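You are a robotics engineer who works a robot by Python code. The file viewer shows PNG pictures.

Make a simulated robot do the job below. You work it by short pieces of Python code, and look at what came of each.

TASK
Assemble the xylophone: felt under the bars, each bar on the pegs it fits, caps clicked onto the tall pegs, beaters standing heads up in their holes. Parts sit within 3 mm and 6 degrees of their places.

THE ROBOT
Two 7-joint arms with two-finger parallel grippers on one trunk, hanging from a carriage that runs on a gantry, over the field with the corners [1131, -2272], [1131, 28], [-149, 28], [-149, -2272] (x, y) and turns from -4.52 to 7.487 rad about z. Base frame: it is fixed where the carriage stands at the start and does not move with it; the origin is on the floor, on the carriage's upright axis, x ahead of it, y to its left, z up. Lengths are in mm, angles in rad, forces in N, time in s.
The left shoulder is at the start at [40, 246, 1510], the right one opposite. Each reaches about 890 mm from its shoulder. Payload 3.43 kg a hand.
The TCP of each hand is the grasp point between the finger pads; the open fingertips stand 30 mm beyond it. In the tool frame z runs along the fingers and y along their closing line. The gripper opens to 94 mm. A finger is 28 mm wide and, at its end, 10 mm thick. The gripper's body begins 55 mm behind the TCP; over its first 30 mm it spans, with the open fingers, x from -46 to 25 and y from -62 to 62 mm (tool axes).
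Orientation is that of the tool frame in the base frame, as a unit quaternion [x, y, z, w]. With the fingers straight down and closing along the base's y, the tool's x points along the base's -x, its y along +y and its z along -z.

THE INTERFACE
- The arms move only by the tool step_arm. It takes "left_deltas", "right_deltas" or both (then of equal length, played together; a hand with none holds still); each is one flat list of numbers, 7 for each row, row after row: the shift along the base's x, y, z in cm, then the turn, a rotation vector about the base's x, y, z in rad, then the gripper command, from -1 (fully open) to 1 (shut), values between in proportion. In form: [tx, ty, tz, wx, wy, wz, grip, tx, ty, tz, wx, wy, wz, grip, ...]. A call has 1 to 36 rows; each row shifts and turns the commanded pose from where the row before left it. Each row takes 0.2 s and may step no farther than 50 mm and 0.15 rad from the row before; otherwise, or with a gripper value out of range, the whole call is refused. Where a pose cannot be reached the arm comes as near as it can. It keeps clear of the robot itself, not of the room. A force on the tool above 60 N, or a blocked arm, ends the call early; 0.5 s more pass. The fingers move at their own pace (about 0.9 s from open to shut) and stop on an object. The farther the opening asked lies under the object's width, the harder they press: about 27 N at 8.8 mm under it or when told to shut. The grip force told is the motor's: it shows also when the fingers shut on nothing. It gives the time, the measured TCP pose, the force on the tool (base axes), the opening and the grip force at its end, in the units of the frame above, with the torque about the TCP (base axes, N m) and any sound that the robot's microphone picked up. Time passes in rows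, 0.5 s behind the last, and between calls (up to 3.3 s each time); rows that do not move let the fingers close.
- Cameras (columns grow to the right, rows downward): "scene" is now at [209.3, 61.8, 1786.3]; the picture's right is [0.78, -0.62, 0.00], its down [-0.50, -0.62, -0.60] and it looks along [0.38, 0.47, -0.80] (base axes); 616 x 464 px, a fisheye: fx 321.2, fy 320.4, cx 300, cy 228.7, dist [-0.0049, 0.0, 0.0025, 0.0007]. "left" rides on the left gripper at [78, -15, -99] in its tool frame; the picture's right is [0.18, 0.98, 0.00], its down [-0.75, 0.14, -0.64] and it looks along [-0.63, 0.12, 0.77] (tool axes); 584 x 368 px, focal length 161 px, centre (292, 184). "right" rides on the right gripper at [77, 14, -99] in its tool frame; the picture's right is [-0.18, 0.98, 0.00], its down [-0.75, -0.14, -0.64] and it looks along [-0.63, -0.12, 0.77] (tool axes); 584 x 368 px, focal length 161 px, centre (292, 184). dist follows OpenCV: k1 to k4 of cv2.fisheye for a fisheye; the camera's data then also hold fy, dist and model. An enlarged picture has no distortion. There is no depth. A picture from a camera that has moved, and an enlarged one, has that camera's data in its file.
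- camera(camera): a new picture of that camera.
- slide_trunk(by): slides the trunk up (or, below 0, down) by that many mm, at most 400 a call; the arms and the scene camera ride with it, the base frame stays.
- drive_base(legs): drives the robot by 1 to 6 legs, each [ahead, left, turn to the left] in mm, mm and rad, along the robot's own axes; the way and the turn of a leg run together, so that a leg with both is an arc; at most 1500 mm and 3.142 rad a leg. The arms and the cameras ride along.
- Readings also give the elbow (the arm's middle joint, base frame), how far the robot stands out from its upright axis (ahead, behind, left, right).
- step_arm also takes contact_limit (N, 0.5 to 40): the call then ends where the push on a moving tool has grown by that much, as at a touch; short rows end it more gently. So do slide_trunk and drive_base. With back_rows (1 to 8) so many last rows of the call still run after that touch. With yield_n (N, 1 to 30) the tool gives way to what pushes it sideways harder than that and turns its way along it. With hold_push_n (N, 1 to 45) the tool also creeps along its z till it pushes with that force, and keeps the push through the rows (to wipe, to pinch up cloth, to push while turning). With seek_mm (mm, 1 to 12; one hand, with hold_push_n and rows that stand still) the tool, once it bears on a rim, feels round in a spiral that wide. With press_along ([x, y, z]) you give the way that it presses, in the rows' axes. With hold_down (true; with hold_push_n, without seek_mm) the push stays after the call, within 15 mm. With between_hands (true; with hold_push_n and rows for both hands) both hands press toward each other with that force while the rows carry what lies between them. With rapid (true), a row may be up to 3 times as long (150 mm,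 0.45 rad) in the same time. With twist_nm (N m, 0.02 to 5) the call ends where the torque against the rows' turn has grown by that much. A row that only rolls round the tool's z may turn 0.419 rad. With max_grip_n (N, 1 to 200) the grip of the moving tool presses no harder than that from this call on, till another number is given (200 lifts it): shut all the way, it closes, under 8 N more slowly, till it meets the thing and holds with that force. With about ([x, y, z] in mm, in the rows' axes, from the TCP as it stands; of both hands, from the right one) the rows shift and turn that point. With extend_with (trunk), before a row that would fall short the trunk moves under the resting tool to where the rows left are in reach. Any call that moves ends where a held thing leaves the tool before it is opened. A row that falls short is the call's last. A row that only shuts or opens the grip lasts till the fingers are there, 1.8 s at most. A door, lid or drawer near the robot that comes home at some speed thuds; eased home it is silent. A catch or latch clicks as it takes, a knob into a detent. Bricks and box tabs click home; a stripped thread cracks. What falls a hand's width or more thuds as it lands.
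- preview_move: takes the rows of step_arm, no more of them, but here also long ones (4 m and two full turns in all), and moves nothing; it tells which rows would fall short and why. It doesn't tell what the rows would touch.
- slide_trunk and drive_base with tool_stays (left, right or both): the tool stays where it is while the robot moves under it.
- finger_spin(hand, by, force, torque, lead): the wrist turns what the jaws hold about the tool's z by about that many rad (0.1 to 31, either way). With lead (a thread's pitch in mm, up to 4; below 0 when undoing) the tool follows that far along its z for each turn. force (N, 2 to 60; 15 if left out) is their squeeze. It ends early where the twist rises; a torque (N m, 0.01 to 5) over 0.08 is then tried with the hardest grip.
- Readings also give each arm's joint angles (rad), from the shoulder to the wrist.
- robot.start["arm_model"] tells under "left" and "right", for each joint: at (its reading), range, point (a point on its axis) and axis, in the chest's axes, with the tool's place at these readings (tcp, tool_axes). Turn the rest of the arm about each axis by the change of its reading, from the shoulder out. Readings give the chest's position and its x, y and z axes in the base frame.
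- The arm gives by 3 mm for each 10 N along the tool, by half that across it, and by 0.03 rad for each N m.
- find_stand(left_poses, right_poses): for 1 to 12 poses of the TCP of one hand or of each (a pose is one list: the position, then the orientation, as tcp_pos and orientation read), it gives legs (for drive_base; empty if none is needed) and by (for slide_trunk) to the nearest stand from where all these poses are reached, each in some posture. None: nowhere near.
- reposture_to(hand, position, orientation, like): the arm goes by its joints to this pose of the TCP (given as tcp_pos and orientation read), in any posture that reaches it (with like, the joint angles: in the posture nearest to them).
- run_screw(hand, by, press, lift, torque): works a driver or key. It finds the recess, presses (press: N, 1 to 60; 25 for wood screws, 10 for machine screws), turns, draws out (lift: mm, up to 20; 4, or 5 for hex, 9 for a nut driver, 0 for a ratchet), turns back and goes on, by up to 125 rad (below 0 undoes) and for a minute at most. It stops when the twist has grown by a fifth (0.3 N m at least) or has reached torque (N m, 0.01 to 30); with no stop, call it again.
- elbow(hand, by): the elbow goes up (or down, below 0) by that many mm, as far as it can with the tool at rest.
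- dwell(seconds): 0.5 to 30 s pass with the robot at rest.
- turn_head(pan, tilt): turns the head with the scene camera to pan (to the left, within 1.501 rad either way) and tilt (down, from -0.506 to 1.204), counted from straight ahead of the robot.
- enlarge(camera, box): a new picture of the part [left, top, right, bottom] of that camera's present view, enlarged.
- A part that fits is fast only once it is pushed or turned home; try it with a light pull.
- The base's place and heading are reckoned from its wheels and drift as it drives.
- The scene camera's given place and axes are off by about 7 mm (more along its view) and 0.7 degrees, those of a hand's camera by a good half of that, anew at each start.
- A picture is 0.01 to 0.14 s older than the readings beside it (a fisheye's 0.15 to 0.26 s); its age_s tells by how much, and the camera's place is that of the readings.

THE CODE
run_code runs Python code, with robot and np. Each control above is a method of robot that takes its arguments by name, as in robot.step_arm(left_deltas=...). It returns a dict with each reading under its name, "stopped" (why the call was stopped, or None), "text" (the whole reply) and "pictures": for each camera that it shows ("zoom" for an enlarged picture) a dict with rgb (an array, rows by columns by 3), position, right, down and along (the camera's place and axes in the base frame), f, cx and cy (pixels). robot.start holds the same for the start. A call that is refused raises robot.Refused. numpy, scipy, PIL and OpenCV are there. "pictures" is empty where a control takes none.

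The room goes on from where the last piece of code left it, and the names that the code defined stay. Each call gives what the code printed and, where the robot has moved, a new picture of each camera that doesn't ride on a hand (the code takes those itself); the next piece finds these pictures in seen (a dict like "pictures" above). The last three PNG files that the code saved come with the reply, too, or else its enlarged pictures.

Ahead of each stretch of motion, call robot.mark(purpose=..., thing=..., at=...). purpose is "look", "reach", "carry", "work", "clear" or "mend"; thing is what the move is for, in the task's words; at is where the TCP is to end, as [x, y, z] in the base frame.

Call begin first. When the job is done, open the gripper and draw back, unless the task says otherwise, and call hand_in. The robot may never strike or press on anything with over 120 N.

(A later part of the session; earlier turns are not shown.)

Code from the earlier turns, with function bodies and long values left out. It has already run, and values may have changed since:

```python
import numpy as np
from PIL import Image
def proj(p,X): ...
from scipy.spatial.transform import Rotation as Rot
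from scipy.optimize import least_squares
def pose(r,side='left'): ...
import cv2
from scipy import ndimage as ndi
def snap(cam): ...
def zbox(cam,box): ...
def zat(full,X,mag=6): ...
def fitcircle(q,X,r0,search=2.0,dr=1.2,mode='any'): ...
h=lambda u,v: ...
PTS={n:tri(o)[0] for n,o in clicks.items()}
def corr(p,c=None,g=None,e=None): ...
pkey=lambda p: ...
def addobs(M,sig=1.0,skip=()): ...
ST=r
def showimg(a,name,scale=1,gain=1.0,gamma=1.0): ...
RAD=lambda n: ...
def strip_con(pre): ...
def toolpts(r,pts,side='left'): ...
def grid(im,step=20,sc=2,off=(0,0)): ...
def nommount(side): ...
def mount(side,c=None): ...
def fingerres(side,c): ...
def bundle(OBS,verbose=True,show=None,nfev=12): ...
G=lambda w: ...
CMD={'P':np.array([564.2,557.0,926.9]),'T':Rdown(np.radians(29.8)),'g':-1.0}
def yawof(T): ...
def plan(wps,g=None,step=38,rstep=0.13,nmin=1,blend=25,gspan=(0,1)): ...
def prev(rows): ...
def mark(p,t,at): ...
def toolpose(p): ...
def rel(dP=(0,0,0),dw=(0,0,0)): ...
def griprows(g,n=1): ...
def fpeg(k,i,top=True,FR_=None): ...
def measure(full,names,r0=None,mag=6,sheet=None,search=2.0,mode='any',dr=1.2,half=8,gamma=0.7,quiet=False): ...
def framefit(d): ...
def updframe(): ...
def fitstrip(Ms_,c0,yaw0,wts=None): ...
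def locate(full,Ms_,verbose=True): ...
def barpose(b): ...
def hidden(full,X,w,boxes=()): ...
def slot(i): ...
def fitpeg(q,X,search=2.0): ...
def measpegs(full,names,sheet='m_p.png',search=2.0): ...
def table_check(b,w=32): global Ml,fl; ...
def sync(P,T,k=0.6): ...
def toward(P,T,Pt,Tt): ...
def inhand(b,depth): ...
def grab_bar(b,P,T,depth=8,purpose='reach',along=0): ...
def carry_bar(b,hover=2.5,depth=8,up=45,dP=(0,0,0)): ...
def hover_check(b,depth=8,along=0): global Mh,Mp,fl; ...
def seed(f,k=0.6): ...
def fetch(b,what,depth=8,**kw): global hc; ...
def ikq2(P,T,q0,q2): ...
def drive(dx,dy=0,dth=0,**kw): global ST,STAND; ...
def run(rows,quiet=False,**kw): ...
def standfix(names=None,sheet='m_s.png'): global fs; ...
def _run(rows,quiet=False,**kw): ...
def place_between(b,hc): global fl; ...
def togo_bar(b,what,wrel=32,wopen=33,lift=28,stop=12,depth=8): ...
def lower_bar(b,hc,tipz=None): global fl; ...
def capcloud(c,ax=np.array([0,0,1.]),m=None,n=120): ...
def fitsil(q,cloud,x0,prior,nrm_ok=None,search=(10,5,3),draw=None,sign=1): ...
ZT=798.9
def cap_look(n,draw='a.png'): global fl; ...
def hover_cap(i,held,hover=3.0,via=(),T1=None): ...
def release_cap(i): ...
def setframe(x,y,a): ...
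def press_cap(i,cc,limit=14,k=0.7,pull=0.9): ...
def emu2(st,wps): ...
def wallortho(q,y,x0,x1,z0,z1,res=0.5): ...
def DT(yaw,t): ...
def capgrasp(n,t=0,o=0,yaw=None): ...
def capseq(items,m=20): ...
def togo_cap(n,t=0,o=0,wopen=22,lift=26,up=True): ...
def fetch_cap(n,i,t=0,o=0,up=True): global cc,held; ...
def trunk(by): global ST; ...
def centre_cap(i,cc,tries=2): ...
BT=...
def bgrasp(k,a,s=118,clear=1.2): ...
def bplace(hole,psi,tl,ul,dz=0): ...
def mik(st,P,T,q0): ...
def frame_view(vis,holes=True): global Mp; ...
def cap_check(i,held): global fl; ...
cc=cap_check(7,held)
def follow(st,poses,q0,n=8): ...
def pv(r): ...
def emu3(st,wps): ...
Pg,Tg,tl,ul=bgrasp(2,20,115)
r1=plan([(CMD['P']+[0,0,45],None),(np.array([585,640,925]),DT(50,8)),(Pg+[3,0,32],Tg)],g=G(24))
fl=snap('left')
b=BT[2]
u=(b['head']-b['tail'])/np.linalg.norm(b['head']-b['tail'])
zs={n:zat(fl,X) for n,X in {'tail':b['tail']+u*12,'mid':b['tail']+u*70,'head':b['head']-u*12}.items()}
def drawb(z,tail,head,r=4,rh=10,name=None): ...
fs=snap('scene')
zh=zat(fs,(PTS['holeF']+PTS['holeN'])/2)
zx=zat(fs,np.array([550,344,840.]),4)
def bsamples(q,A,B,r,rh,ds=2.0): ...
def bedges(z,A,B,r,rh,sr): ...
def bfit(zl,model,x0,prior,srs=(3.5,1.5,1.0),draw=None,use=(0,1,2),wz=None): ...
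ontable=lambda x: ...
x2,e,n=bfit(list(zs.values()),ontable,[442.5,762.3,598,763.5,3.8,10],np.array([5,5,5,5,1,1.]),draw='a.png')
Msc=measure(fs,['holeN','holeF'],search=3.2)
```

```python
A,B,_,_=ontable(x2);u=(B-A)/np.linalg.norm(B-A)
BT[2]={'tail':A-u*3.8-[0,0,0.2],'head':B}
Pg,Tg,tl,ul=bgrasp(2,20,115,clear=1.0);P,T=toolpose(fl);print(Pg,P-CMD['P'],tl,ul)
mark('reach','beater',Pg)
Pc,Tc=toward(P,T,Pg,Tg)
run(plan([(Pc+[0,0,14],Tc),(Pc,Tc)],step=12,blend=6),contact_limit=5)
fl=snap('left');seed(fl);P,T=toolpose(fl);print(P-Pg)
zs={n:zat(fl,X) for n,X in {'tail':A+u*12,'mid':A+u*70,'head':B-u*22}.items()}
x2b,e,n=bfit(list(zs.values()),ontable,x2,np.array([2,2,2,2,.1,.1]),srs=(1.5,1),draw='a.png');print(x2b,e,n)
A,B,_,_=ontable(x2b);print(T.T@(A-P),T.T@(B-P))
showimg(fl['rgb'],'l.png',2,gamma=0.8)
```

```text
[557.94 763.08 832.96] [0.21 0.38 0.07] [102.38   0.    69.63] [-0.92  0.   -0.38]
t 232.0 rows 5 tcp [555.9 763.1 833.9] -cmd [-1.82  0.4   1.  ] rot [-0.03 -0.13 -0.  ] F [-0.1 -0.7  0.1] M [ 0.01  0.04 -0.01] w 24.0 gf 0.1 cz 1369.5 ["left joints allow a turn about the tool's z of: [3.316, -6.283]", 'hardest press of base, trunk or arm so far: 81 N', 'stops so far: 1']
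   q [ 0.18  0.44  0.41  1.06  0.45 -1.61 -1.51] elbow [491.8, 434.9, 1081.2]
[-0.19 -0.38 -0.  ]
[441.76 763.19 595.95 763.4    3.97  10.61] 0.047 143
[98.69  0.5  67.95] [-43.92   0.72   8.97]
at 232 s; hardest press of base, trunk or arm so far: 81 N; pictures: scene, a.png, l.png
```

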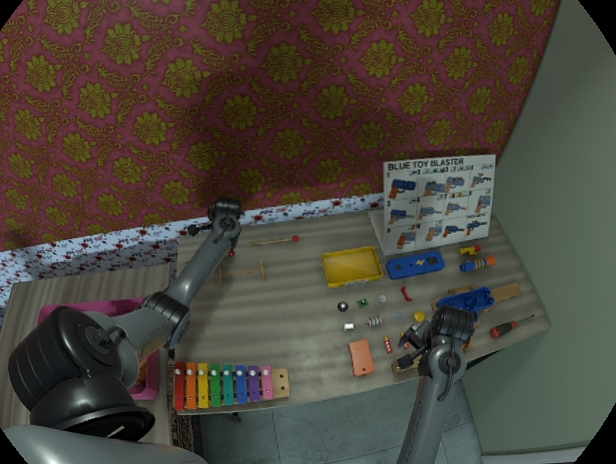

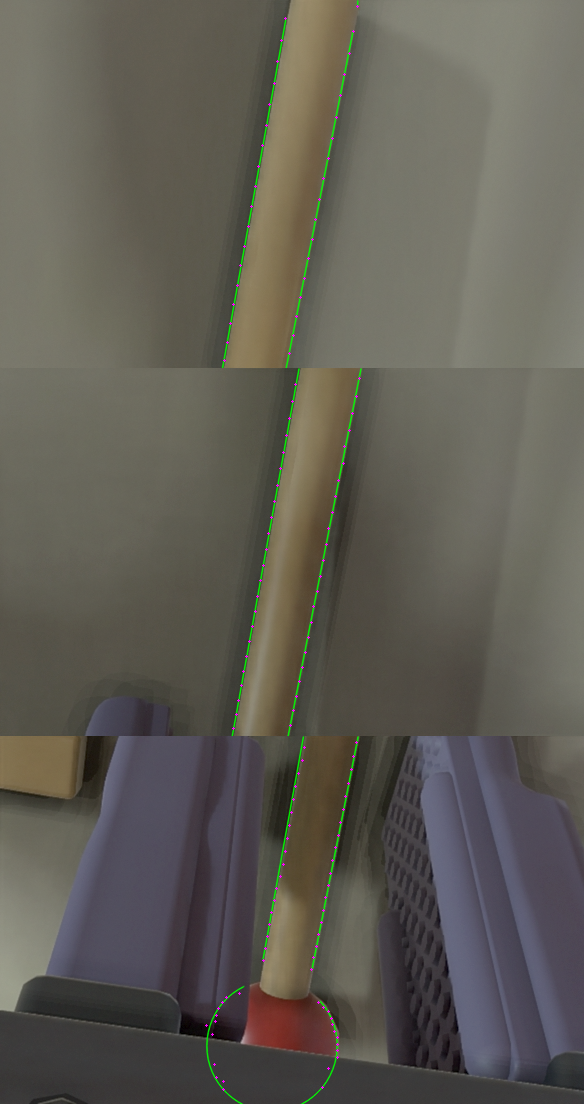

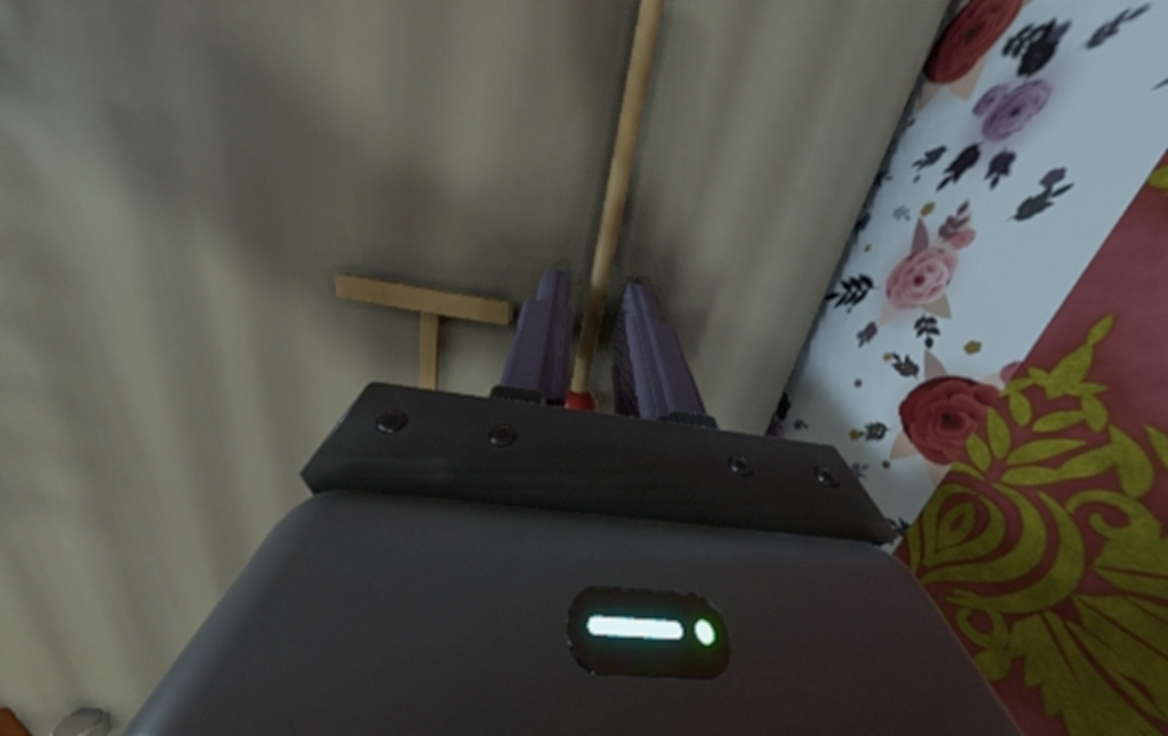

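```python
run(griprows(1,1))
fl=snap('left');seed(fl);P,T=toolpose(fl);print(P-Pg)
zs={n:zat(fl,X) for n,X in {'tail':A+u*12,'mid':A+u*70,'head':B-u*32}.items()}
x2c,e,n=bfit(list(zs.values()),ontable,x2b,np.array([.3,2,.3,2,.1,.1]),srs=(1.5,1),draw='a.png',use=(0,));print(x2c,e,n)
A,B,_,_=ontable(x2c);print(T.T@(A-P),T.T@(B-P))
```

```text
t 232.7 rows 1 tcp [555.9 763.1 833.8] -cmd [-1.82  0.4   0.9 ] rot [-0.03 -0.13 -0.  ] F [ 0.6 -0.3  0.1] M [ 0.05 -0.02 -0.03] w 5.9 gf 27.2 cz 1369.5 ["left joints allow a turn about the tool's z of: [3.316, -6.283]", 'hardest press of base, trunk or arm so far: 81 N', 'stops so far: 1']
   q [ 0.18  0.44  0.41  1.06  0.45 -1.61 -1.51] elbow [491.8, 434.9, 1081.2]
[-0.18 -0.38 -0.  ]
[441.76 762.23 595.95 762.31   3.99  10.61] 0.037 112
[98.71 -0.47 67.92] [-43.92  -0.37   8.98]
at 233 s; hardest press of base, trunk or arm so far: 81 N; pictures: scene, a.png
```

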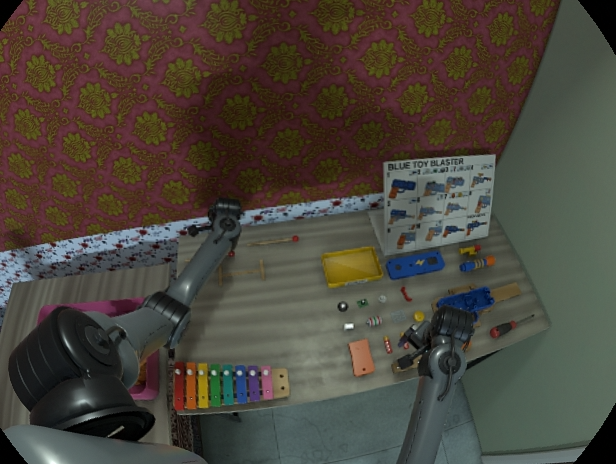

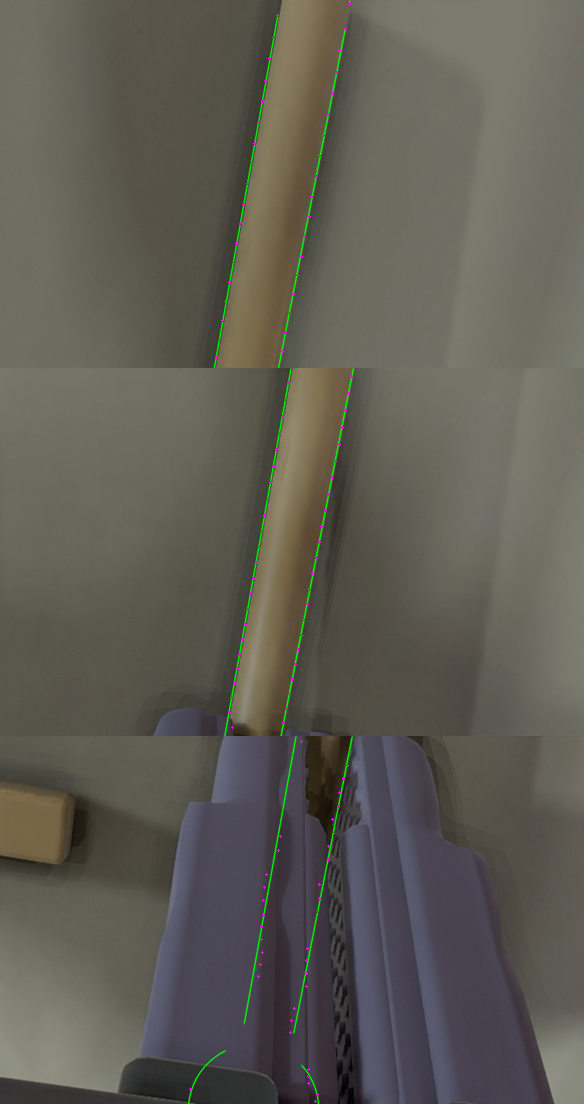

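```python
P,T=toolpose(fl);At,Bt=T.T@(A-P),T.T@(B-P);At[1]=Bt[1]=-0.4
ul=(Bt-At)/np.linalg.norm(Bt-At);tl=At-3.8*ul;print(tl,ul)
sync(P,T,1.0)
def trace(rows,pts):
    P,T=CMD['P'].copy(),CMD['T'].copy();out=[]
    for r in rows:
        P=P+r[:3]*10;T=Rot.from_rotvec(r[3:6]).as_matrix()@T;out.append(P+np.array(pts)@T.T)
    return np.array(out)
psi=30
Ph,Th=bplace(PTS['holeF'],psi,tl,ul,12);print(Ph,Th@ul)
def carry(hole,psi,y1=75,t1=18,y2=75):
    Ph,Th=bplace(hole,psi,tl,ul,12);t=np.degrees(np.arccos(-Th[2,2]))
    return plan([(CMD['P']+[0,0,55],None),(np.array([600,700,955]),DT(y1,t1)),(np.array([690,560,990]),DT(y2,t-5)),(Ph+[8,45,22],DT(psi+12,t)),(Ph+[0,0,12],Th),(Ph,Th)],blend=40)
for y1,t1,y2 in((80,20,80),(70,18,72),(65,15,70),(60,10,65)):
    rr=carry(PTS['holeF'],psi,y1,t1,y2);print(y1,len(rr),pv(rr[:36]))
rr=carry(PTS['holeF'],psi)
tr=trace(rr,[tl,Bt,[78,-15,-99]]);np.set_printoptions(linewidth=200);print(np.round(tr.reshape(len(rr),-1)))
```

```text
[102.22  -0.4   69.37] [-0.92  0.   -0.38]
[680.93 339.73 961.64] [-0. -0.  1.]
80 28 ok
70 27 ok
65 27 ok
60 26  row 15, 16, 17, 18, 19, 20, 21, 22, 23, 24, 25, 26 (row 15: the arm would meet the robot's body; short by 22.0 mm and 0.12
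[[ 438.  762.  816.  596.  762.  823.  518.  748.  966.]
 [ 438.  761.  845.  596.  762.  852.  518.  747.  995.]
 [ 442.  749.  857.  600.  762.  870.  518.  737. 1009.]
 [ 450.  732.  857.  604.  762.  879.  519.  722. 1013.]
 [ 459.  716.  856.  607.  761.  887.  521.  707. 1015.]
 [ 469.  700.  856.  610.  760.  896.  525.  692. 1017.]
 [ 481.  685.  855.  612.  760.  904.  529.  677. 1018.]
 [ 494.  672.  854.  613.  758.  913.  535.  662. 1020.]
 [ 509.  660.  854.  614.  757.  922.  543.  648. 1021.]
 [ 524.  650.  854.  614.  755.  931.  551.  634. 1022.]
 [ 540.  641.  854.  614.  752.  939.  560.  622. 1022.]
 [ 557.  634.  855.  613.  749.  948.  571.  610. 1023.]
 [ 574.  628.  856.  614.  743.  957.  582.  597. 1024.]
 [ 591.  620.  855.  621.  728.  967.  595.  576. 1020.]
 [ 610.  611.  853.  635.  704.  978.  608.  547. 1012.]
 [ 629.  602.  853.  649.  679.  989.  621.  518. 1002.]
 [ 648.  593.  855.  664.  653. 1000.  636.  492.  992.]
 [ 667.  585.  858.  678.  626. 1011.  650.  468.  981.]
 [ 684.  575.  863.  691.  598. 1020.  663.  444.  972.]
 [ 695.  552.  866.  699.  564. 1024.  662.  416.  965.]
 [ 699.  516.  866.  702.  525. 1023.  649.  384.  961.]
 [ 702.  479.  865.  704.  485. 1023.  635.  352.  957.]
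 [ 705.  442.  864.  706.  445. 1022.  622.  322.  953.]
 [ 706.  406.  862.  707.  406. 1020.  608.  297.  949.]
 [ 705.  373.  857.  705.  373. 1015.  594.  277.  944.]
 [ 703.  353.  850.  703.  353. 1008.  584.  266.  937.]
 [ 703.  352.  841.  703.  352.  999.  583.  266.  927.]]
at 233 s; hardest press of base, trunk or arm so far: 81 N; pictures: scene
```

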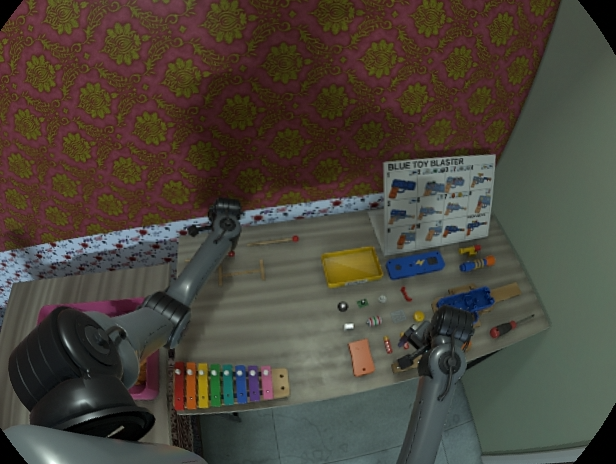

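```python
mark('carry','beater',bplace(PTS['holeF'],psi,tl,ul,-25)[0])
run(rr)
fl=snap('left');seed(fl);showimg(fl['rgb'],'l.png',2,gamma=0.8)
P,T=toolpose(fl);print(P-CMD['P'],P+T@tl-PTS['holeF'],T@ul)
fs=snap('scene');zh=zat(fs,PTS['holeF']+[0,0,60])
Image.fromarray(cv2.resize(drawb(zh,P+T@At,P+T@Bt,3.7,10.6),None,fx=2,fy=2,interpolation=cv2.INTER_CUBIC)).save('b.png')
```

```text
t 239.9 rows 27 tcp [679.7 338.1 962.9] -cmd [-1.23 -1.63  1.26] rot [ 0.1   0.19 -0.2 ] F [ 0.  -0.1 -0.4] M [ 0.01 -0.04  0.01] w 5.9 gf 27.0 cz 1371.7 ["left joints allow a turn about the tool's z of: [3.142, -2.967]", 'hardest press of base, trunk or arm so far: 81 N', 'stops so far: 1']
   q [-0.83  0.71 -0.74  2.29  0.96 -0.08  0.15] elbow [236.3, 343.2, 1171.3]
[0.09 0.12 0.61] [-0.06  0.27 12.6 ] [ 0. -0.  1.]
at 240 s; hardest press of base, trunk or arm so far: 81 N; pictures: scene, l.png, b.png
```

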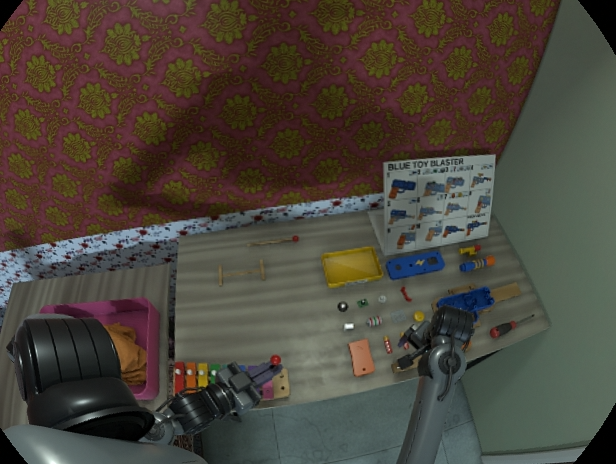

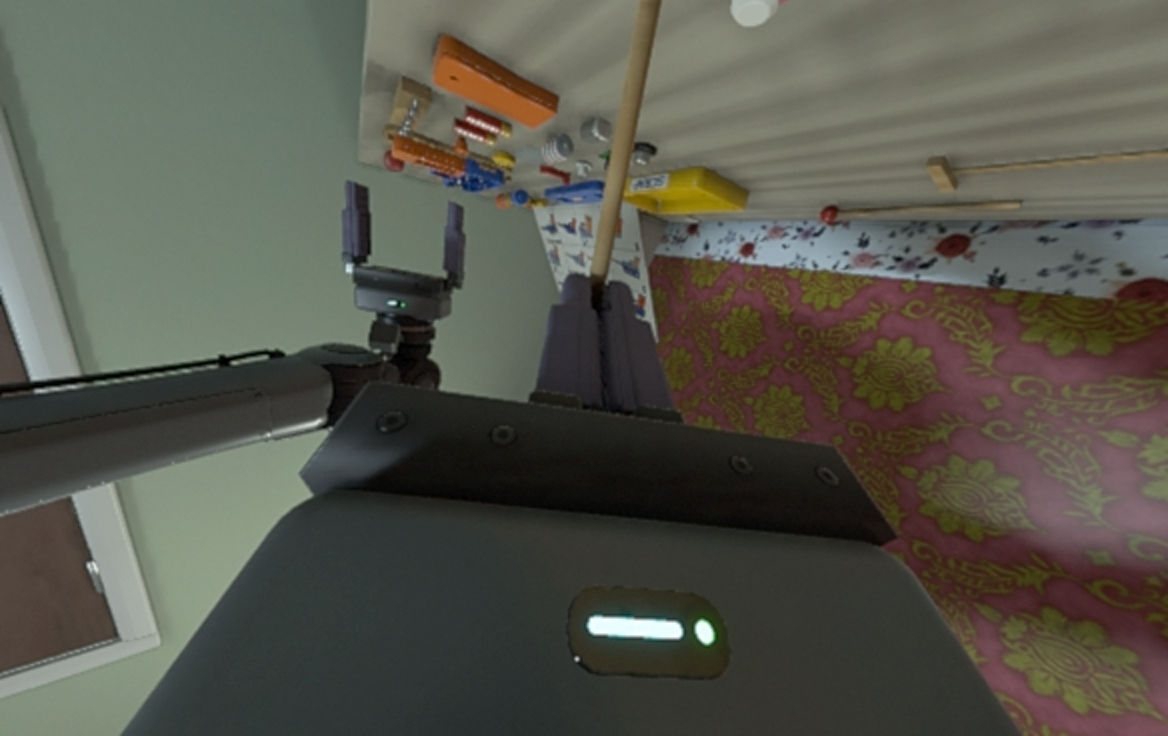

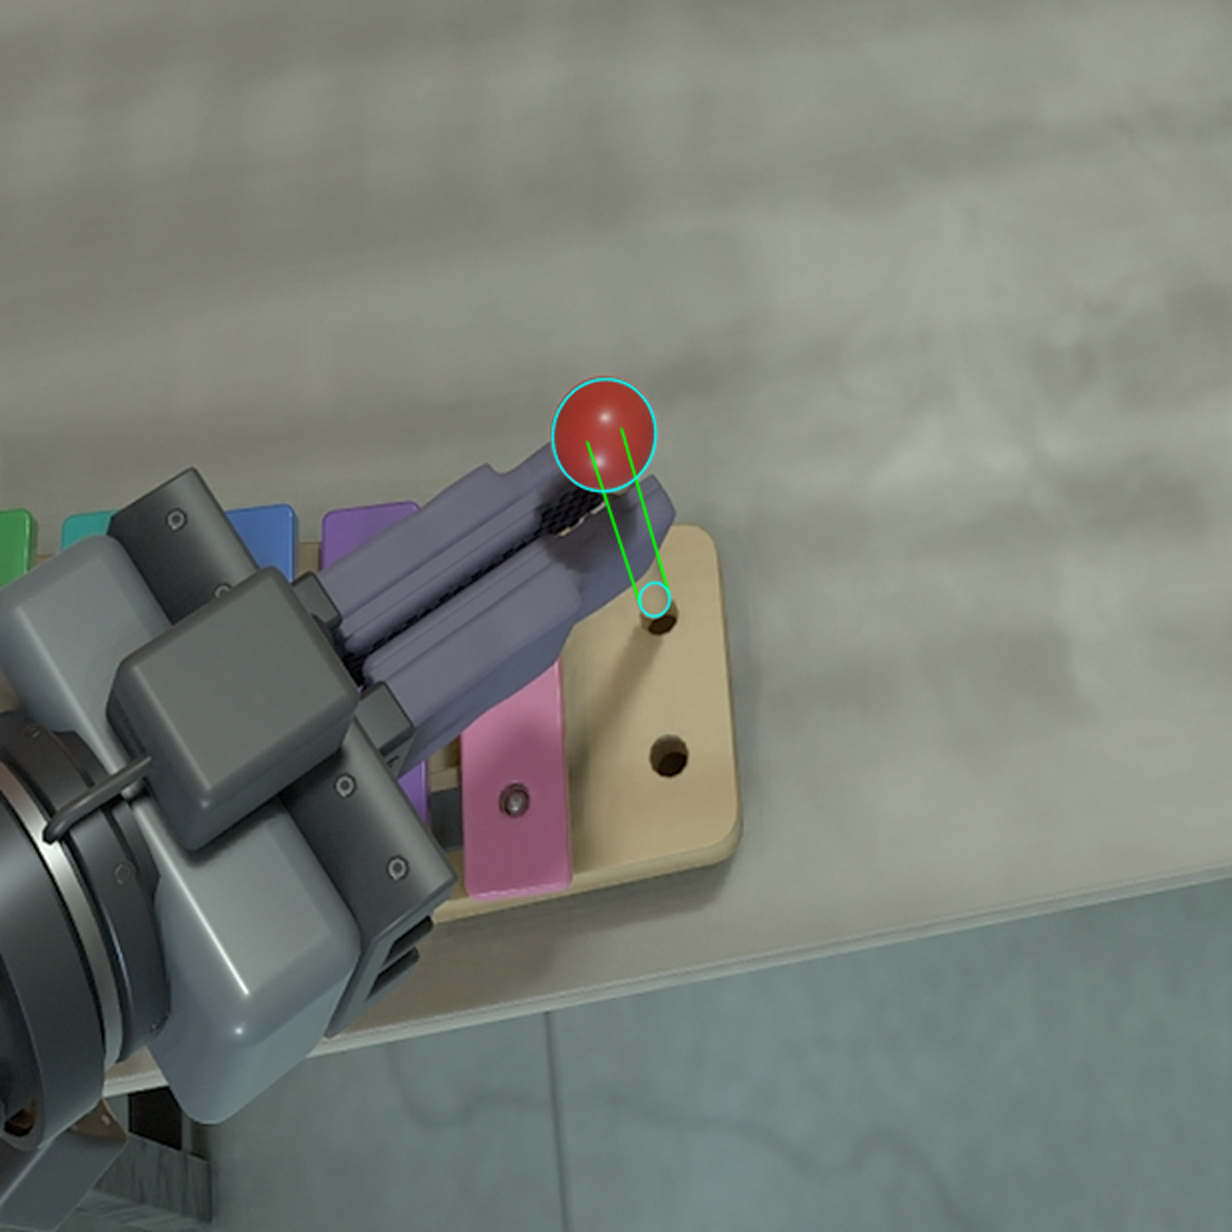

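```python
def holeview(hole,A,B,name='b.png',k=10,hw=30):
    fs=snap('scene');z=zat(fs,hole+[0,0,40]);q=corr(z);c=proj(q,hole+[0,0,10])[0].astype(int)
    a=np.clip(255*(z['rgb']/255.)**0.8,0,255).astype(np.uint8)[c[1]-hw:c[1]+hw,c[0]-hw:c[0]+hw];a=cv2.resize(a,None,fx=k,fy=k,interpolation=cv2.INTER_CUBIC);b=a.copy()
    tf=lambda uv:np.int32(((uv-(c-hw)+.5)*k-.5)*16)
    t=np.linspace(0,2*np.pi,60);cv2.polylines(b,[tf(proj(q,hole+4.7*np.c_[np.cos(t),np.sin(t),0*t]))],True,(0,255,255),1,cv2.LINE_AA,4)
    K,X,N=bsamples(q,A,B,3.6,10.6);p=proj(q,X)
    for sl in(slice(0,70),slice(70,140),slice(140,165)):cv2.polylines(b,[tf(p[sl])],False,(0,255,0),1,cv2.LINE_AA,4)
    Image.fromarray(np.hstack([a,b])).save(name);return fs,z
fs,z=holeview(PTS['holeF'],P+T@At,P+T@Bt)
Msc=measure(fs,['holeN'],search=2)
# shaft in the hand camera
zs=[zat(fl,P+T@(At+ul*s)) for s in (15,60)]
inh=lambda x:(P+T@(At+[0,x[0],x[1]]),P+T@(Bt+[0,x[2],x[3]]),x[4],10.6)
print(bfit(zs,inh,[0,0,0,0,3.9],np.array([2,.3,1,.3,.3]),srs=(1.5,1),draw='a.png',use=(0,)))
```

```text
holeN     [-0.21  0.17  0.  ] r 4.69 rms 0.08
(array([ 0.19, -0.  ,  0.06,  0.  ,  3.85]), 0.027, 78)
at 240 s; hardest press of base, trunk or arm so far: 81 N; pictures: b.png, a.png
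```

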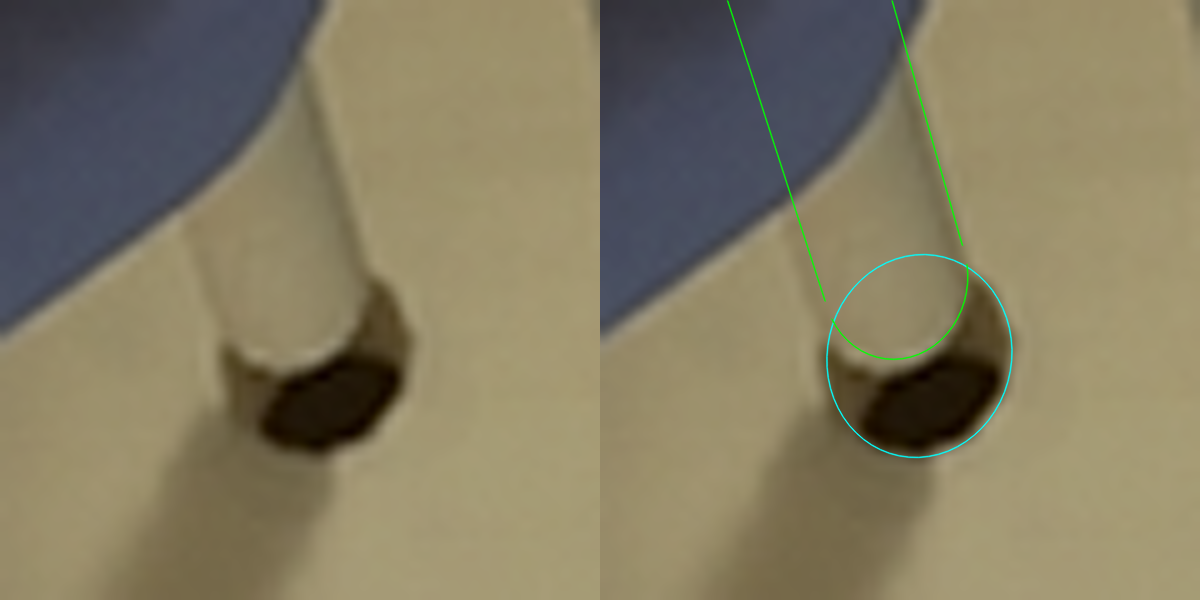

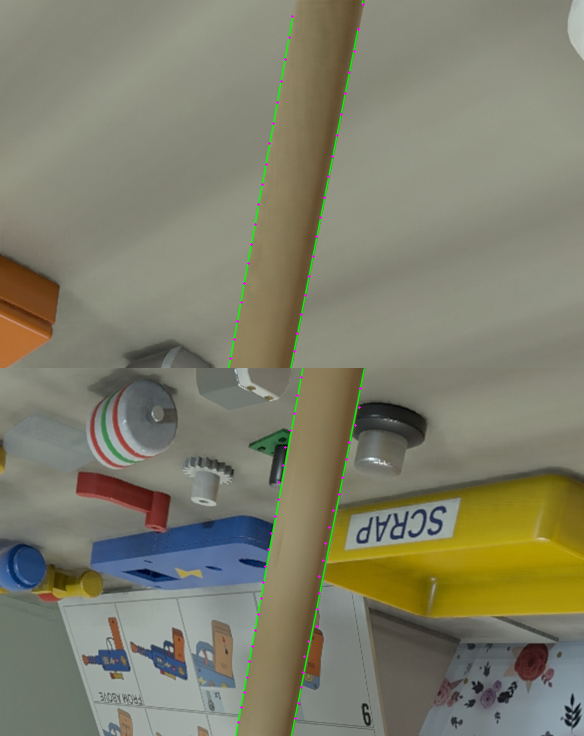

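```python
def insert(hole,P,T,off,dfast=17,dmax=31):
    h=(P+T@tl-hole)[2];n=4
    rows=[[off[0]/10,off[1]/10,-(h-4)/20,0,0,0,1],[0,0,-(h-4)/20,0,0,0,1]]+[[0,0,-0.3,0,0,0,1]]*3+[[0,0,-(dfast-5)/30,0,0,0,1]]*3+[[0,0,-0.12,0,0,0,1]]*int(round((dmax-dfast)/1.2))
    z0=pose(ST)[0][2];r=run(rows,contact_limit=2.5);print('depth',round(z0-pose(r)[0][2]-h,1));return r
mark('carry','beater',bplace(PTS['holeF'],psi,tl,ul,-25)[0])
r=insert(PTS['holeF'],P,T,(0.4,0.3))
fl=snap('left');seed(fl);showimg(fl['rgb'],'l.png',2,gamma=0.8)
P,T=toolpose(fl);print(P-CMD['P'],P+T@tl-PTS['holeF'],T@ul)
fs,z=holeview(PTS['holeF'],P+T@At,P+T@Bt);showimg(z['rgb'],'c.png',1.5,gamma=0.8)
Msc=measure(fs,['holeN'],search=2)
```

```text
STOPPED: stopped in row 16 (left hand): the force on the tool changed by as much as was asked; the commanded pose now lies on the row's line, as far along as the tool got
t 243.7 rows 20 tcp [679.4 340.  926.5] -cmd [0. 0. 0.] rot [0. 0. 0.] F [-0.7  0.1  0.9] M [ 0.   -0.01 -0.01] w 5.9 gf 27.2 cz 1371.4 ["left joints allow a turn about the tool's z of: [3.316, -2.967]", 'hardest press of base, trunk or arm so far: 81 N', 'stops so far: 1', "stopped in row 16 (left hand): the force on the tool changed by as much as was asked; the commanded pose now lies on the row's line, as far along as the tool got"]
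   q [-0.78  0.68 -0.75  2.17  0.94 -0.05  0.22] elbow [243.3, 338.7, 1155.9]
depth 23.8
[0.1  0.18 0.11] [  0.31   0.44 -23.53] [0. 0. 1.]
holeN     [-0.55  0.26  0.  ] r 4.68 rms 0.08
at 244 s; hardest press of base, trunk or arm so far: 81 N; pictures: scene, l.png, b.png, c.png
```

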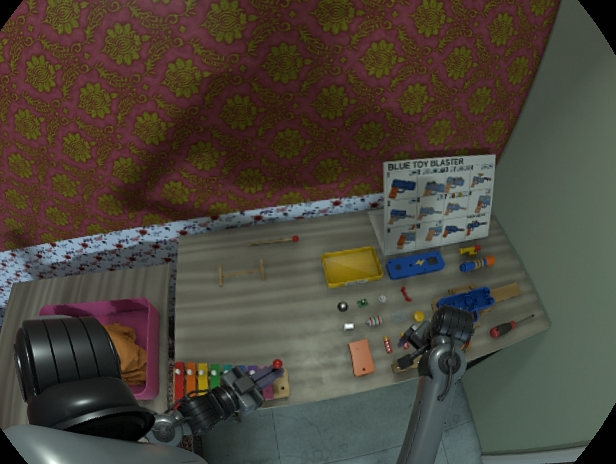

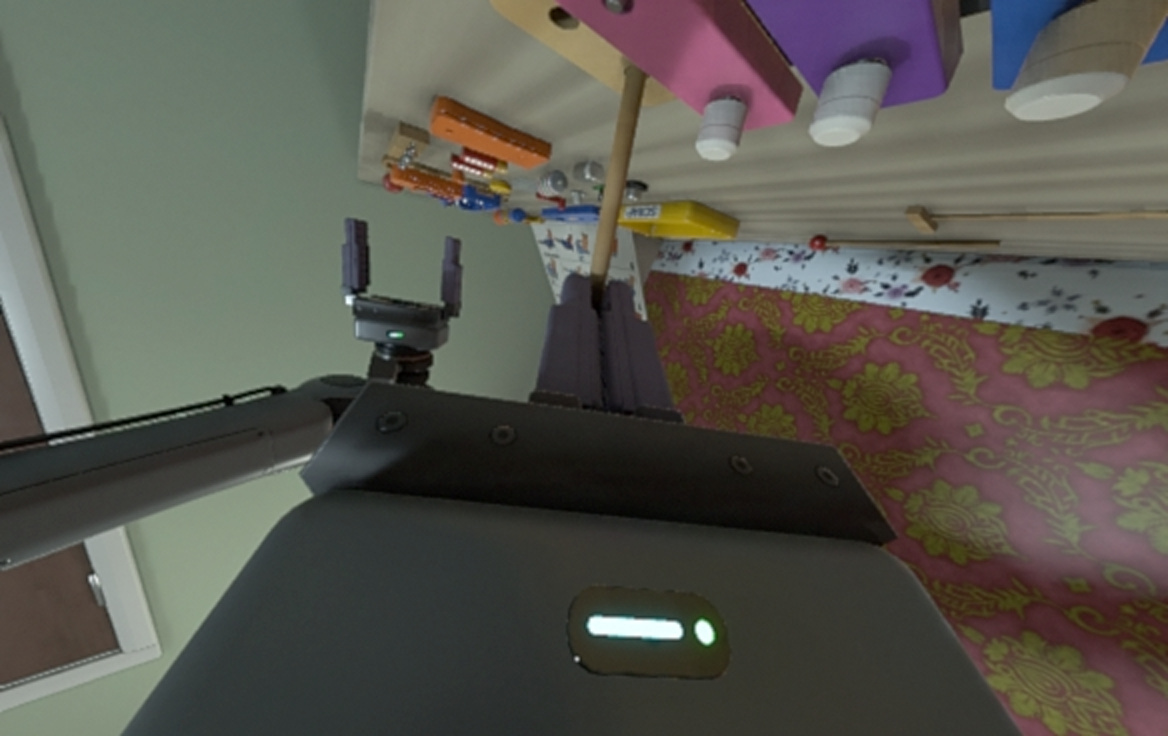

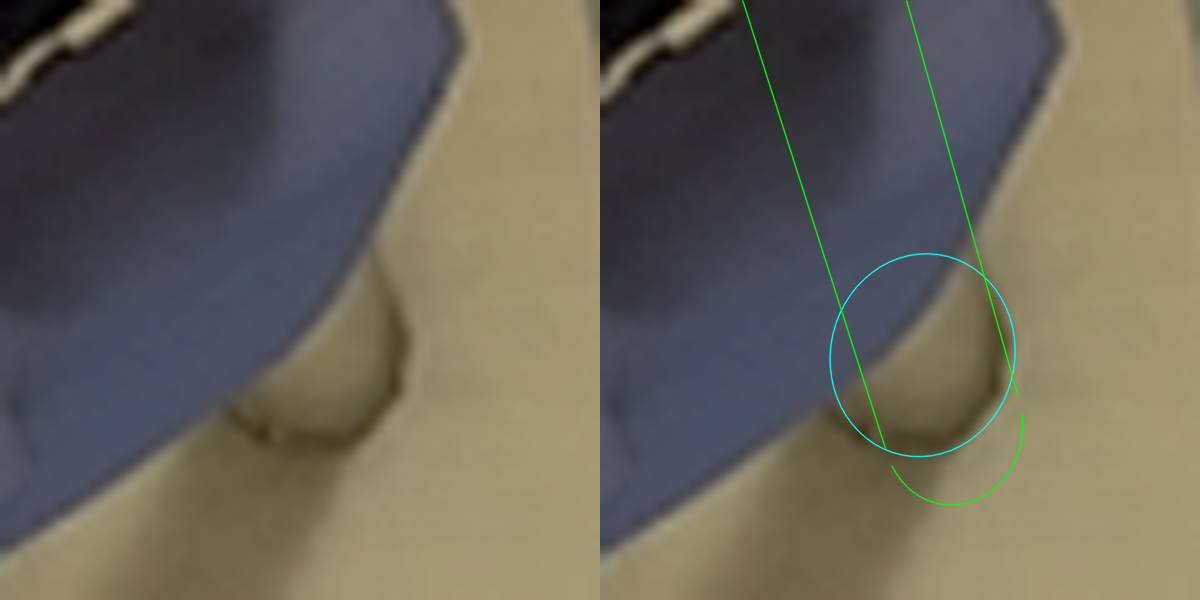

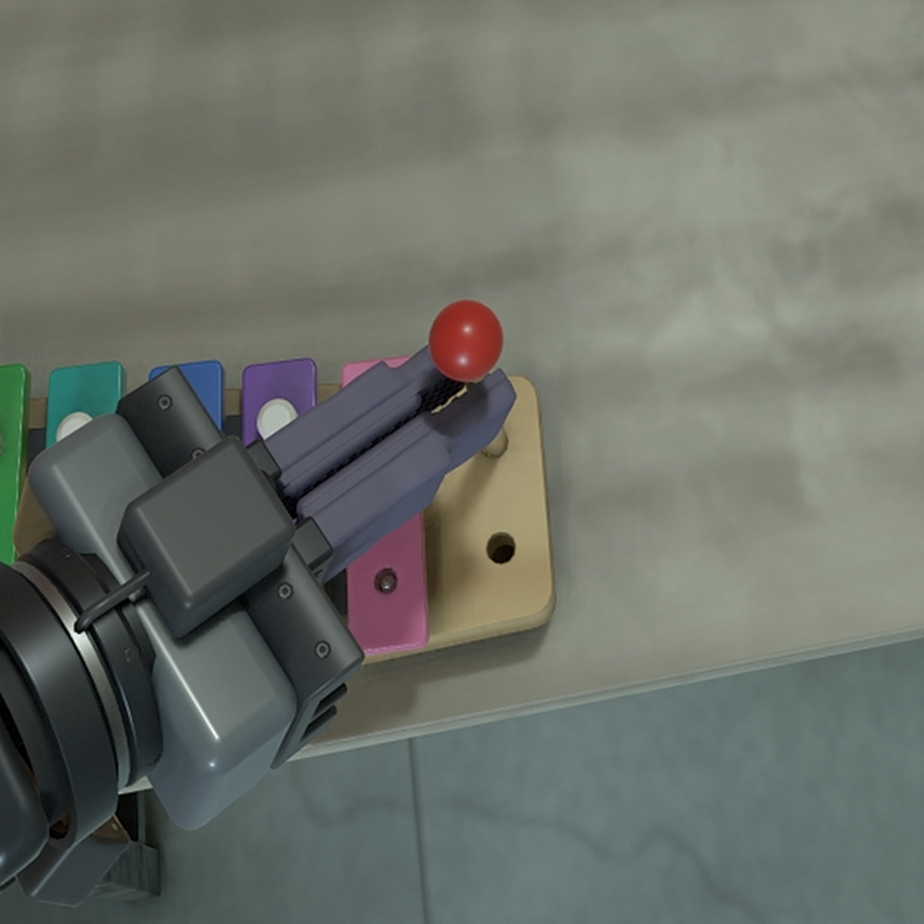

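```python
sync(P,T,1.0)
b=BT[1];zb=zat(fs,(b['tail']+b['head'])/2)
x1,e,n=bfit([zb],ontable,[652,787.5,806,784,3.9,10.7],np.array([6,6,6,6,.1,.1]),srs=(6,3,2),draw='a.png');print(x1,e,n,np.linalg.norm(ontable(x1)[1]-ontable(x1)[0]))
A1,B1,_,_=ontable(x1);u1=(B1-A1)/np.linalg.norm(B1-A1);BT[1]={'tail':A1-u1*3.8,'head':B1}
Pg,Tg,tl1,ul1=bgrasp(1,20,115,clear=1.0);print(Pg)
DX=60
dpsi=np.array([np.cos(np.radians(psi)),np.sin(np.radians(psi)),0]);P0=CMD['P'].copy();t0=np.degrees(np.arccos(-CMD['T'][2,2]))
def away(y1=60,y2=65):
    return plan([(P0-dpsi*36+[0,0,8],None),(P0+[-50,40,35],DT(psi+15,t0-4)),(np.array([640,540,975]),DT(y1,45)),(np.array([680,700,925]),DT(y2,8)),(Pg+[3-DX,0,34],Tg)],g=G(24),blend=22)
for y1,y2 in((75,65),(70,50),(65,40),(60,30)):
    rr=away(y1,y2);print(y1,y2,len(rr),pv(rr[:36]))
```

```text
[650.83 789.26 805.62 782.95   4.42  10.38] 0.088 215 155.03903492425226
[766.98 784.52 832.96]
75 65 25 ok
70 50 23 ok
65 40 22 ok
60 30 22 ok
at 244 s; hardest press of base, trunk or arm so far: 81 N; pictures: scene, a.png
```

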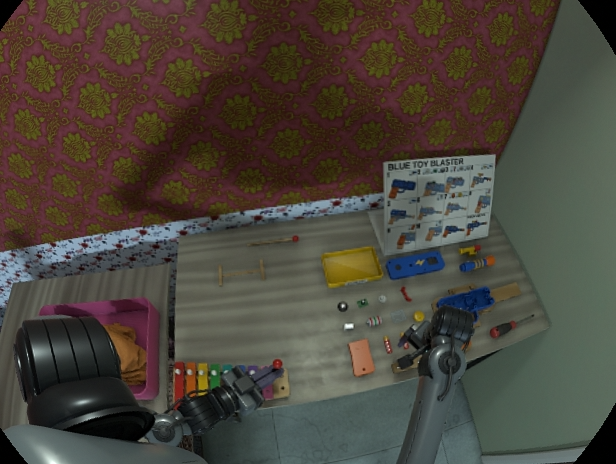

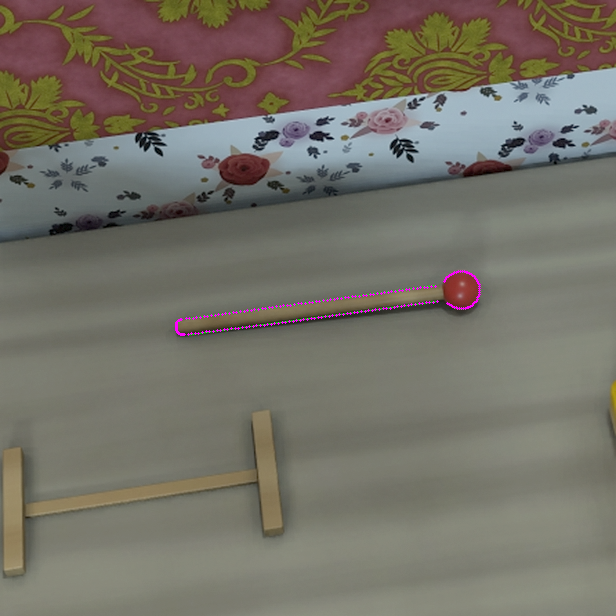

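```python
def boxpts(x,y,z,d=6):
    g=[np.linspace(a,b,max(2,int((b-a)/d)+1)) for a,b in (x,y,z)];M=np.stack(np.meshgrid(*g),-1).reshape(-1,3)
    m=np.any([(M[:,i]==g[i][0])|(M[:,i]==g[i][-1]) for i in range(3)],0);return M[m]
def handpts(w):
    f=np.vstack([boxpts((-14,14),(w/2,w/2+10),(5,30),4),boxpts((-16,16),(w/2,w/2+17),(-55,5))]);f=np.vstack([f,f*[1,-1,1]])
    return {'fingers':f,'body':np.vstack([boxpts((-46,25),(-62,62),(-85,-55)),boxpts((-55,45),(-60,60),(-210,-85),10)]),'cam':boxpts((40,100),(-40,10),(-125,-80))}
def clearance(rows,stand,extra=None,w=None,start=None):
    P,T=(CMD['P'].copy(),CMD['T'].copy()) if start is None else start;res=[]
    caps=np.array([fpeg('T',i) for i in range(8)]);caps[:,2]=850
    for r in rows:
        H=handpts((1-r[6])*47 if w is None else w)
        if extra is not None:H['held']=extra
        best={}
        for k in range(3):
            P=P+r[:3]*10/3;T=Rot.from_rotvec(r[3:6]/3).as_matrix()@T
            for n,h in H.items():
                X=P+h@T.T;d=1e3
                for S0,S1 in stand:
                    u=(S1-S0);f=np.clip((X-S0)@u/(u@u),0,1);d=min(d,(np.linalg.norm(X-S0-f[:,None]*u,axis=1)-4).min(),(np.linalg.norm(X-S1,axis=1)-11).min())
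                dc=(np.linalg.norm(X[:,None]-caps[None],axis=2)-10).min()
                m=(X[:,0]>380)&(X[:,0]<690)&(X[:,1]>270)&(X[:,1]<420);db=(X[m,2]-844).min() if m.any() else 999
                best[n]=np.minimum(best.get(n,[999]*3),[d,min(dc,db),X[:,2].min()-ZT])
        res.append(np.r_[P,np.concatenate(list(best.values()))])
    return np.round(np.array(res)).astype(int)
SB=[(PTS['holeF']+[0,0,-20],PTS['holeF']+[0,0,135])]
rr=away(65,40);print('tcp | fingers(beater,xylo,table) | body | cam');print(clearance(rr,SB))
```

```text
tcp | fingers(beater,xylo,table) | body | cam
[[670 334 929  -4  48 104  57  65 119 114  21  67]
 [650 331 937   7  49 108  72  73 124 127  26  71]
 [639 355 950  19  57 117  81  82 135 127  38  83]
 [633 385 960  32  68 129  67  94 150 109  54  99]
 [634 421 965  52  85 136  49 104 164  88  68 113]
 [636 459 968  74 104 139  46 114 174  77  72 126]
 [638 496 971  93 128 141  52 125 183  77  78 138]
 [640 533 974 117 156 143  69 139 190  82  91 151]
 [646 562 968 144 182 137  92 158 194  91 109 161]
 [652 589 960 170 202 128 116 174 191 109 127 167]
 [659 615 951 195 221 119 142 192 187 133 148 172]
 [666 642 943 222 243 111 171 214 184 161 173 177]
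 [672 669 935 250 265 103 201 238 181 191 201 183]
 [679 694 926 279 287  96 232 264 177 222 232 187]
 [684 710 918 303 306  88 258 286 171 251 259 190]
 [688 723 909 319 318  80 275 298 163 273 279 188]
 [692 735 901 332 328  70 290 307 151 293 297 183]
 [697 747 892 345 339  61 305 317 139 313 316 176]
 [701 760 884 358 351  52 320 328 127 334 336 170]
 [706 772 875 371 363  43 336 340 115 354 356 164]
 [709 781 869 384 375  37 349 351 107 370 375 159]
 [710 785 867 392 383  35 357 358 104 379 386 157]]
at 244 s; hardest press of base, trunk or arm so far: 81 N; pictures: none, as the robot has not moved
```

```python
mark('clear','beater',P0-dpsi*42+[0,0,8])
run(griprows(G(26),1))
fl=snap('left');seed(fl);showimg(fl['rgb'],'l.png',2,gamma=0.8)
fs=snap('scene');z=zat(fs,PTS['holeF']+[0,0,60])
Image.fromarray(cv2.resize(drawb(z,PTS['holeF']+[0,0,-20],PTS['holeF']+[0,0,135],3.8,10.6),None,fx=1.5,fy=1.5,interpolation=cv2.INTER_CUBIC)).save('b.png')
```

```text
t 244.4 rows 1 tcp [679.3 340.  926.5] -cmd [-2.13 -0.22  0.35] rot [ 0.06  0.09 -0.09] F [-0.1 -0.5 -0.5] M [ 0.    0.   -0.01] w 26.7 gf 0.0 cz 1371.5 ["left joints allow a turn about the tool's z of: [3.316, -2.967]", 'hardest press of base, trunk or arm so far: 81 N', 'stops so far: 1']
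   q [-0.78  0.68 -0.75  2.17  0.94 -0.05  0.22] elbow [241.1, 342.8, 1158.8]
at 245 s; hardest press of base, trunk or arm so far: 81 N; pictures: scene, l.png, b.png
```

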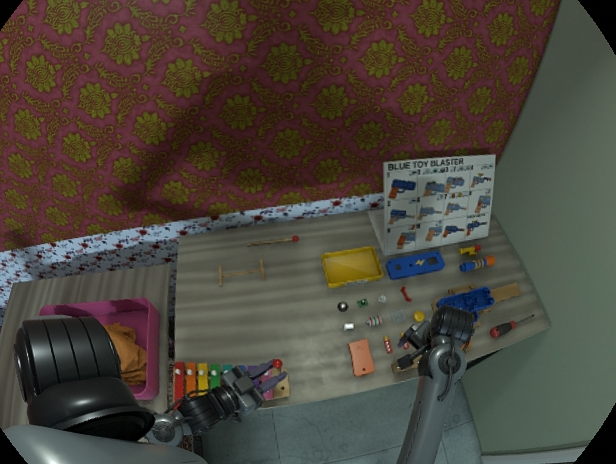

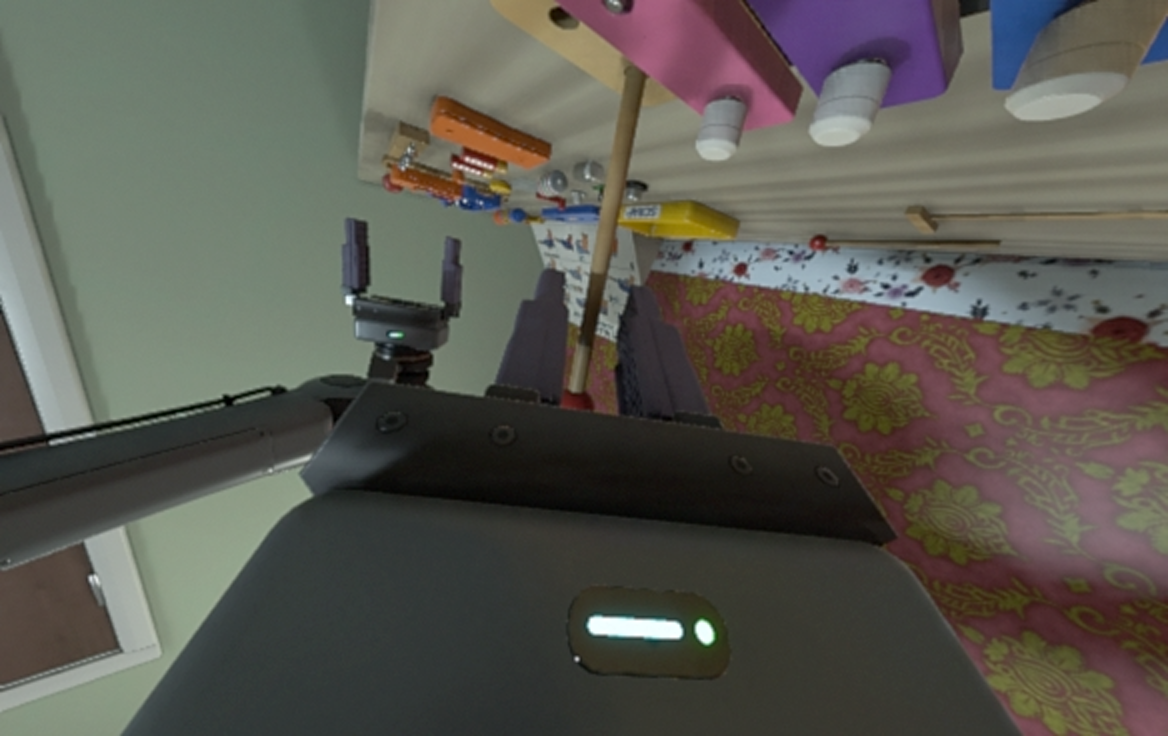

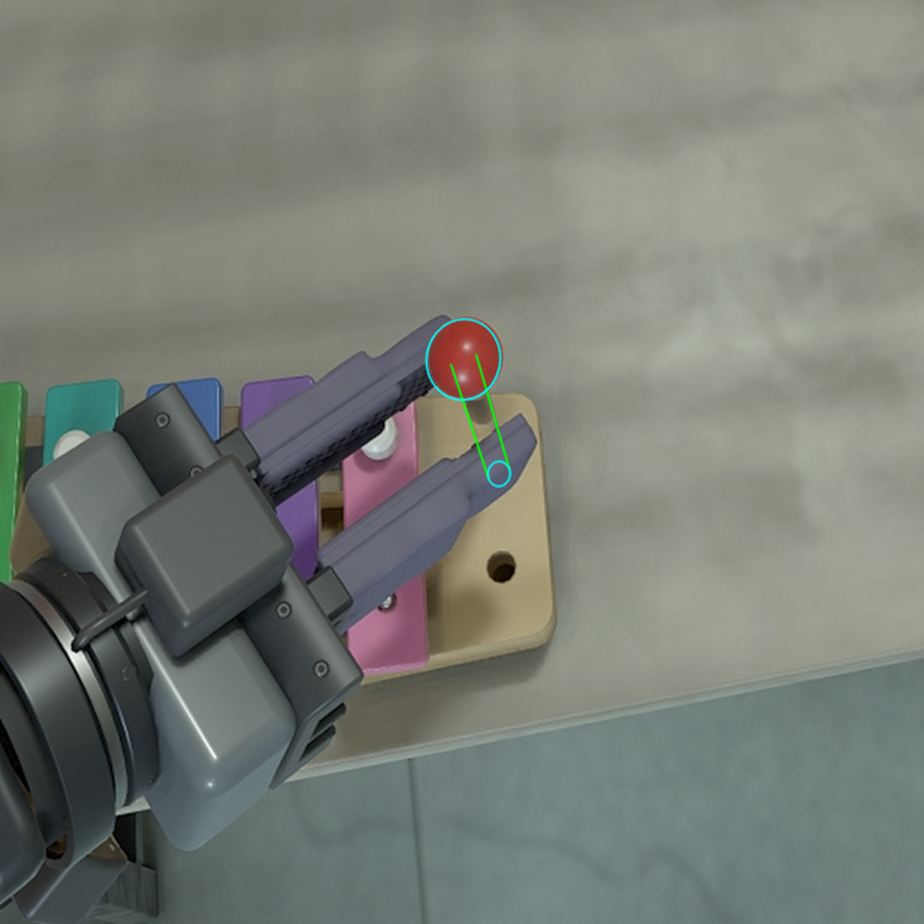

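```python
rr=plan([(P0-dpsi*42+[0,0,8],None),(P0+[-56,40,35],DT(psi+15,t0-4)),(np.array([638,540,975]),DT(65,45)),(np.array([680,700,925]),DT(40,8)),(Pg+[3-DX,0,34],Tg)],g=G(24),blend=22)
print(clearance(rr[:7],SB))
mark('reach','beater',Pg)
run(rr)
drive(DX)
fl=snap('left');seed(fl);showimg(fl['rgb'],'l.png',2,gamma=0.8)
```

```text
[[670 333 929   8  45 104  57  65 119 114  21  66]
 [647 326 936  12  47 108  74  72 123 129  26  71]
 [635 350 948  21  56 116  87  81 133 134  36  81]
 [627 380 960  24  67 127  73  93 148 117  51  97]
 [628 417 964  44  80 136  55 103 162  95  67 112]
 [631 455 968  65  99 138  50 112 173  82  72 124]
 [634 492 971  85 122 140  53 124 182  81  77 137]]
t 250.1 rows 22 tcp [708.6 782.9 865.3] -cmd [-1.38 -1.62 -1.66] rot [-0.04  0.17  0.13] F [0.5 0.  1. ] M [0.01 0.   0.03] w 24.5 gf 0.0 cz 1371.8 ["left joints allow a turn about the tool's z of: [2.793, -3.142]", 'hardest press of base, trunk or arm so far: 81 N', 'stops so far: 1']
   q [ 0.99  0.59 -0.36  0.07 -0.9  -1.13 -0.12] elbow [632.3, 539.9, 1237.4]
['time: 251.4', 'left_tcp_pos: [768.3, 783.2, 866.6]', 'left_orientation: [0.02, 0.985, 0.004, -0.174]', 'left_wrist_force: [0.4, 0.1, 1.0]', 'left_wrist_torque: [-0.04, 0.02, 0.0]', 'left_gripper_width: 24.5', 'left_grasp_force: 0.1', 'left_joint angles: [0.991, 0.588, -0.365, 0.068, -0.902, -1.126, -0.115]', 'left_elbow: [691.3, 541.2, 1238.1]', 'right_tcp_pos: [1091.2, 315.1, 923.7]', 'right_elbow: [905.3, 2.9, 1101.1]', 'robot x, y, heading: [643.5, 24.3, 0.517]', 'stands out: [599.0, 94.0, 644.0, 316.0]', 'chest position: [644.1, 25.2, 1372.4]', 'chest axes: [[0.8691, 0.4947, 0.0004], [-0.4947, 0.8691, -0.0002], [-0.0005, 0.0, 1.0]]', 'hardest press of base, trunk or arm so far: 81 N', 'stops so far: 1']
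at 251 s; hardest press of base, trunk or arm so far: 81 N; pictures: scene, l.png
```

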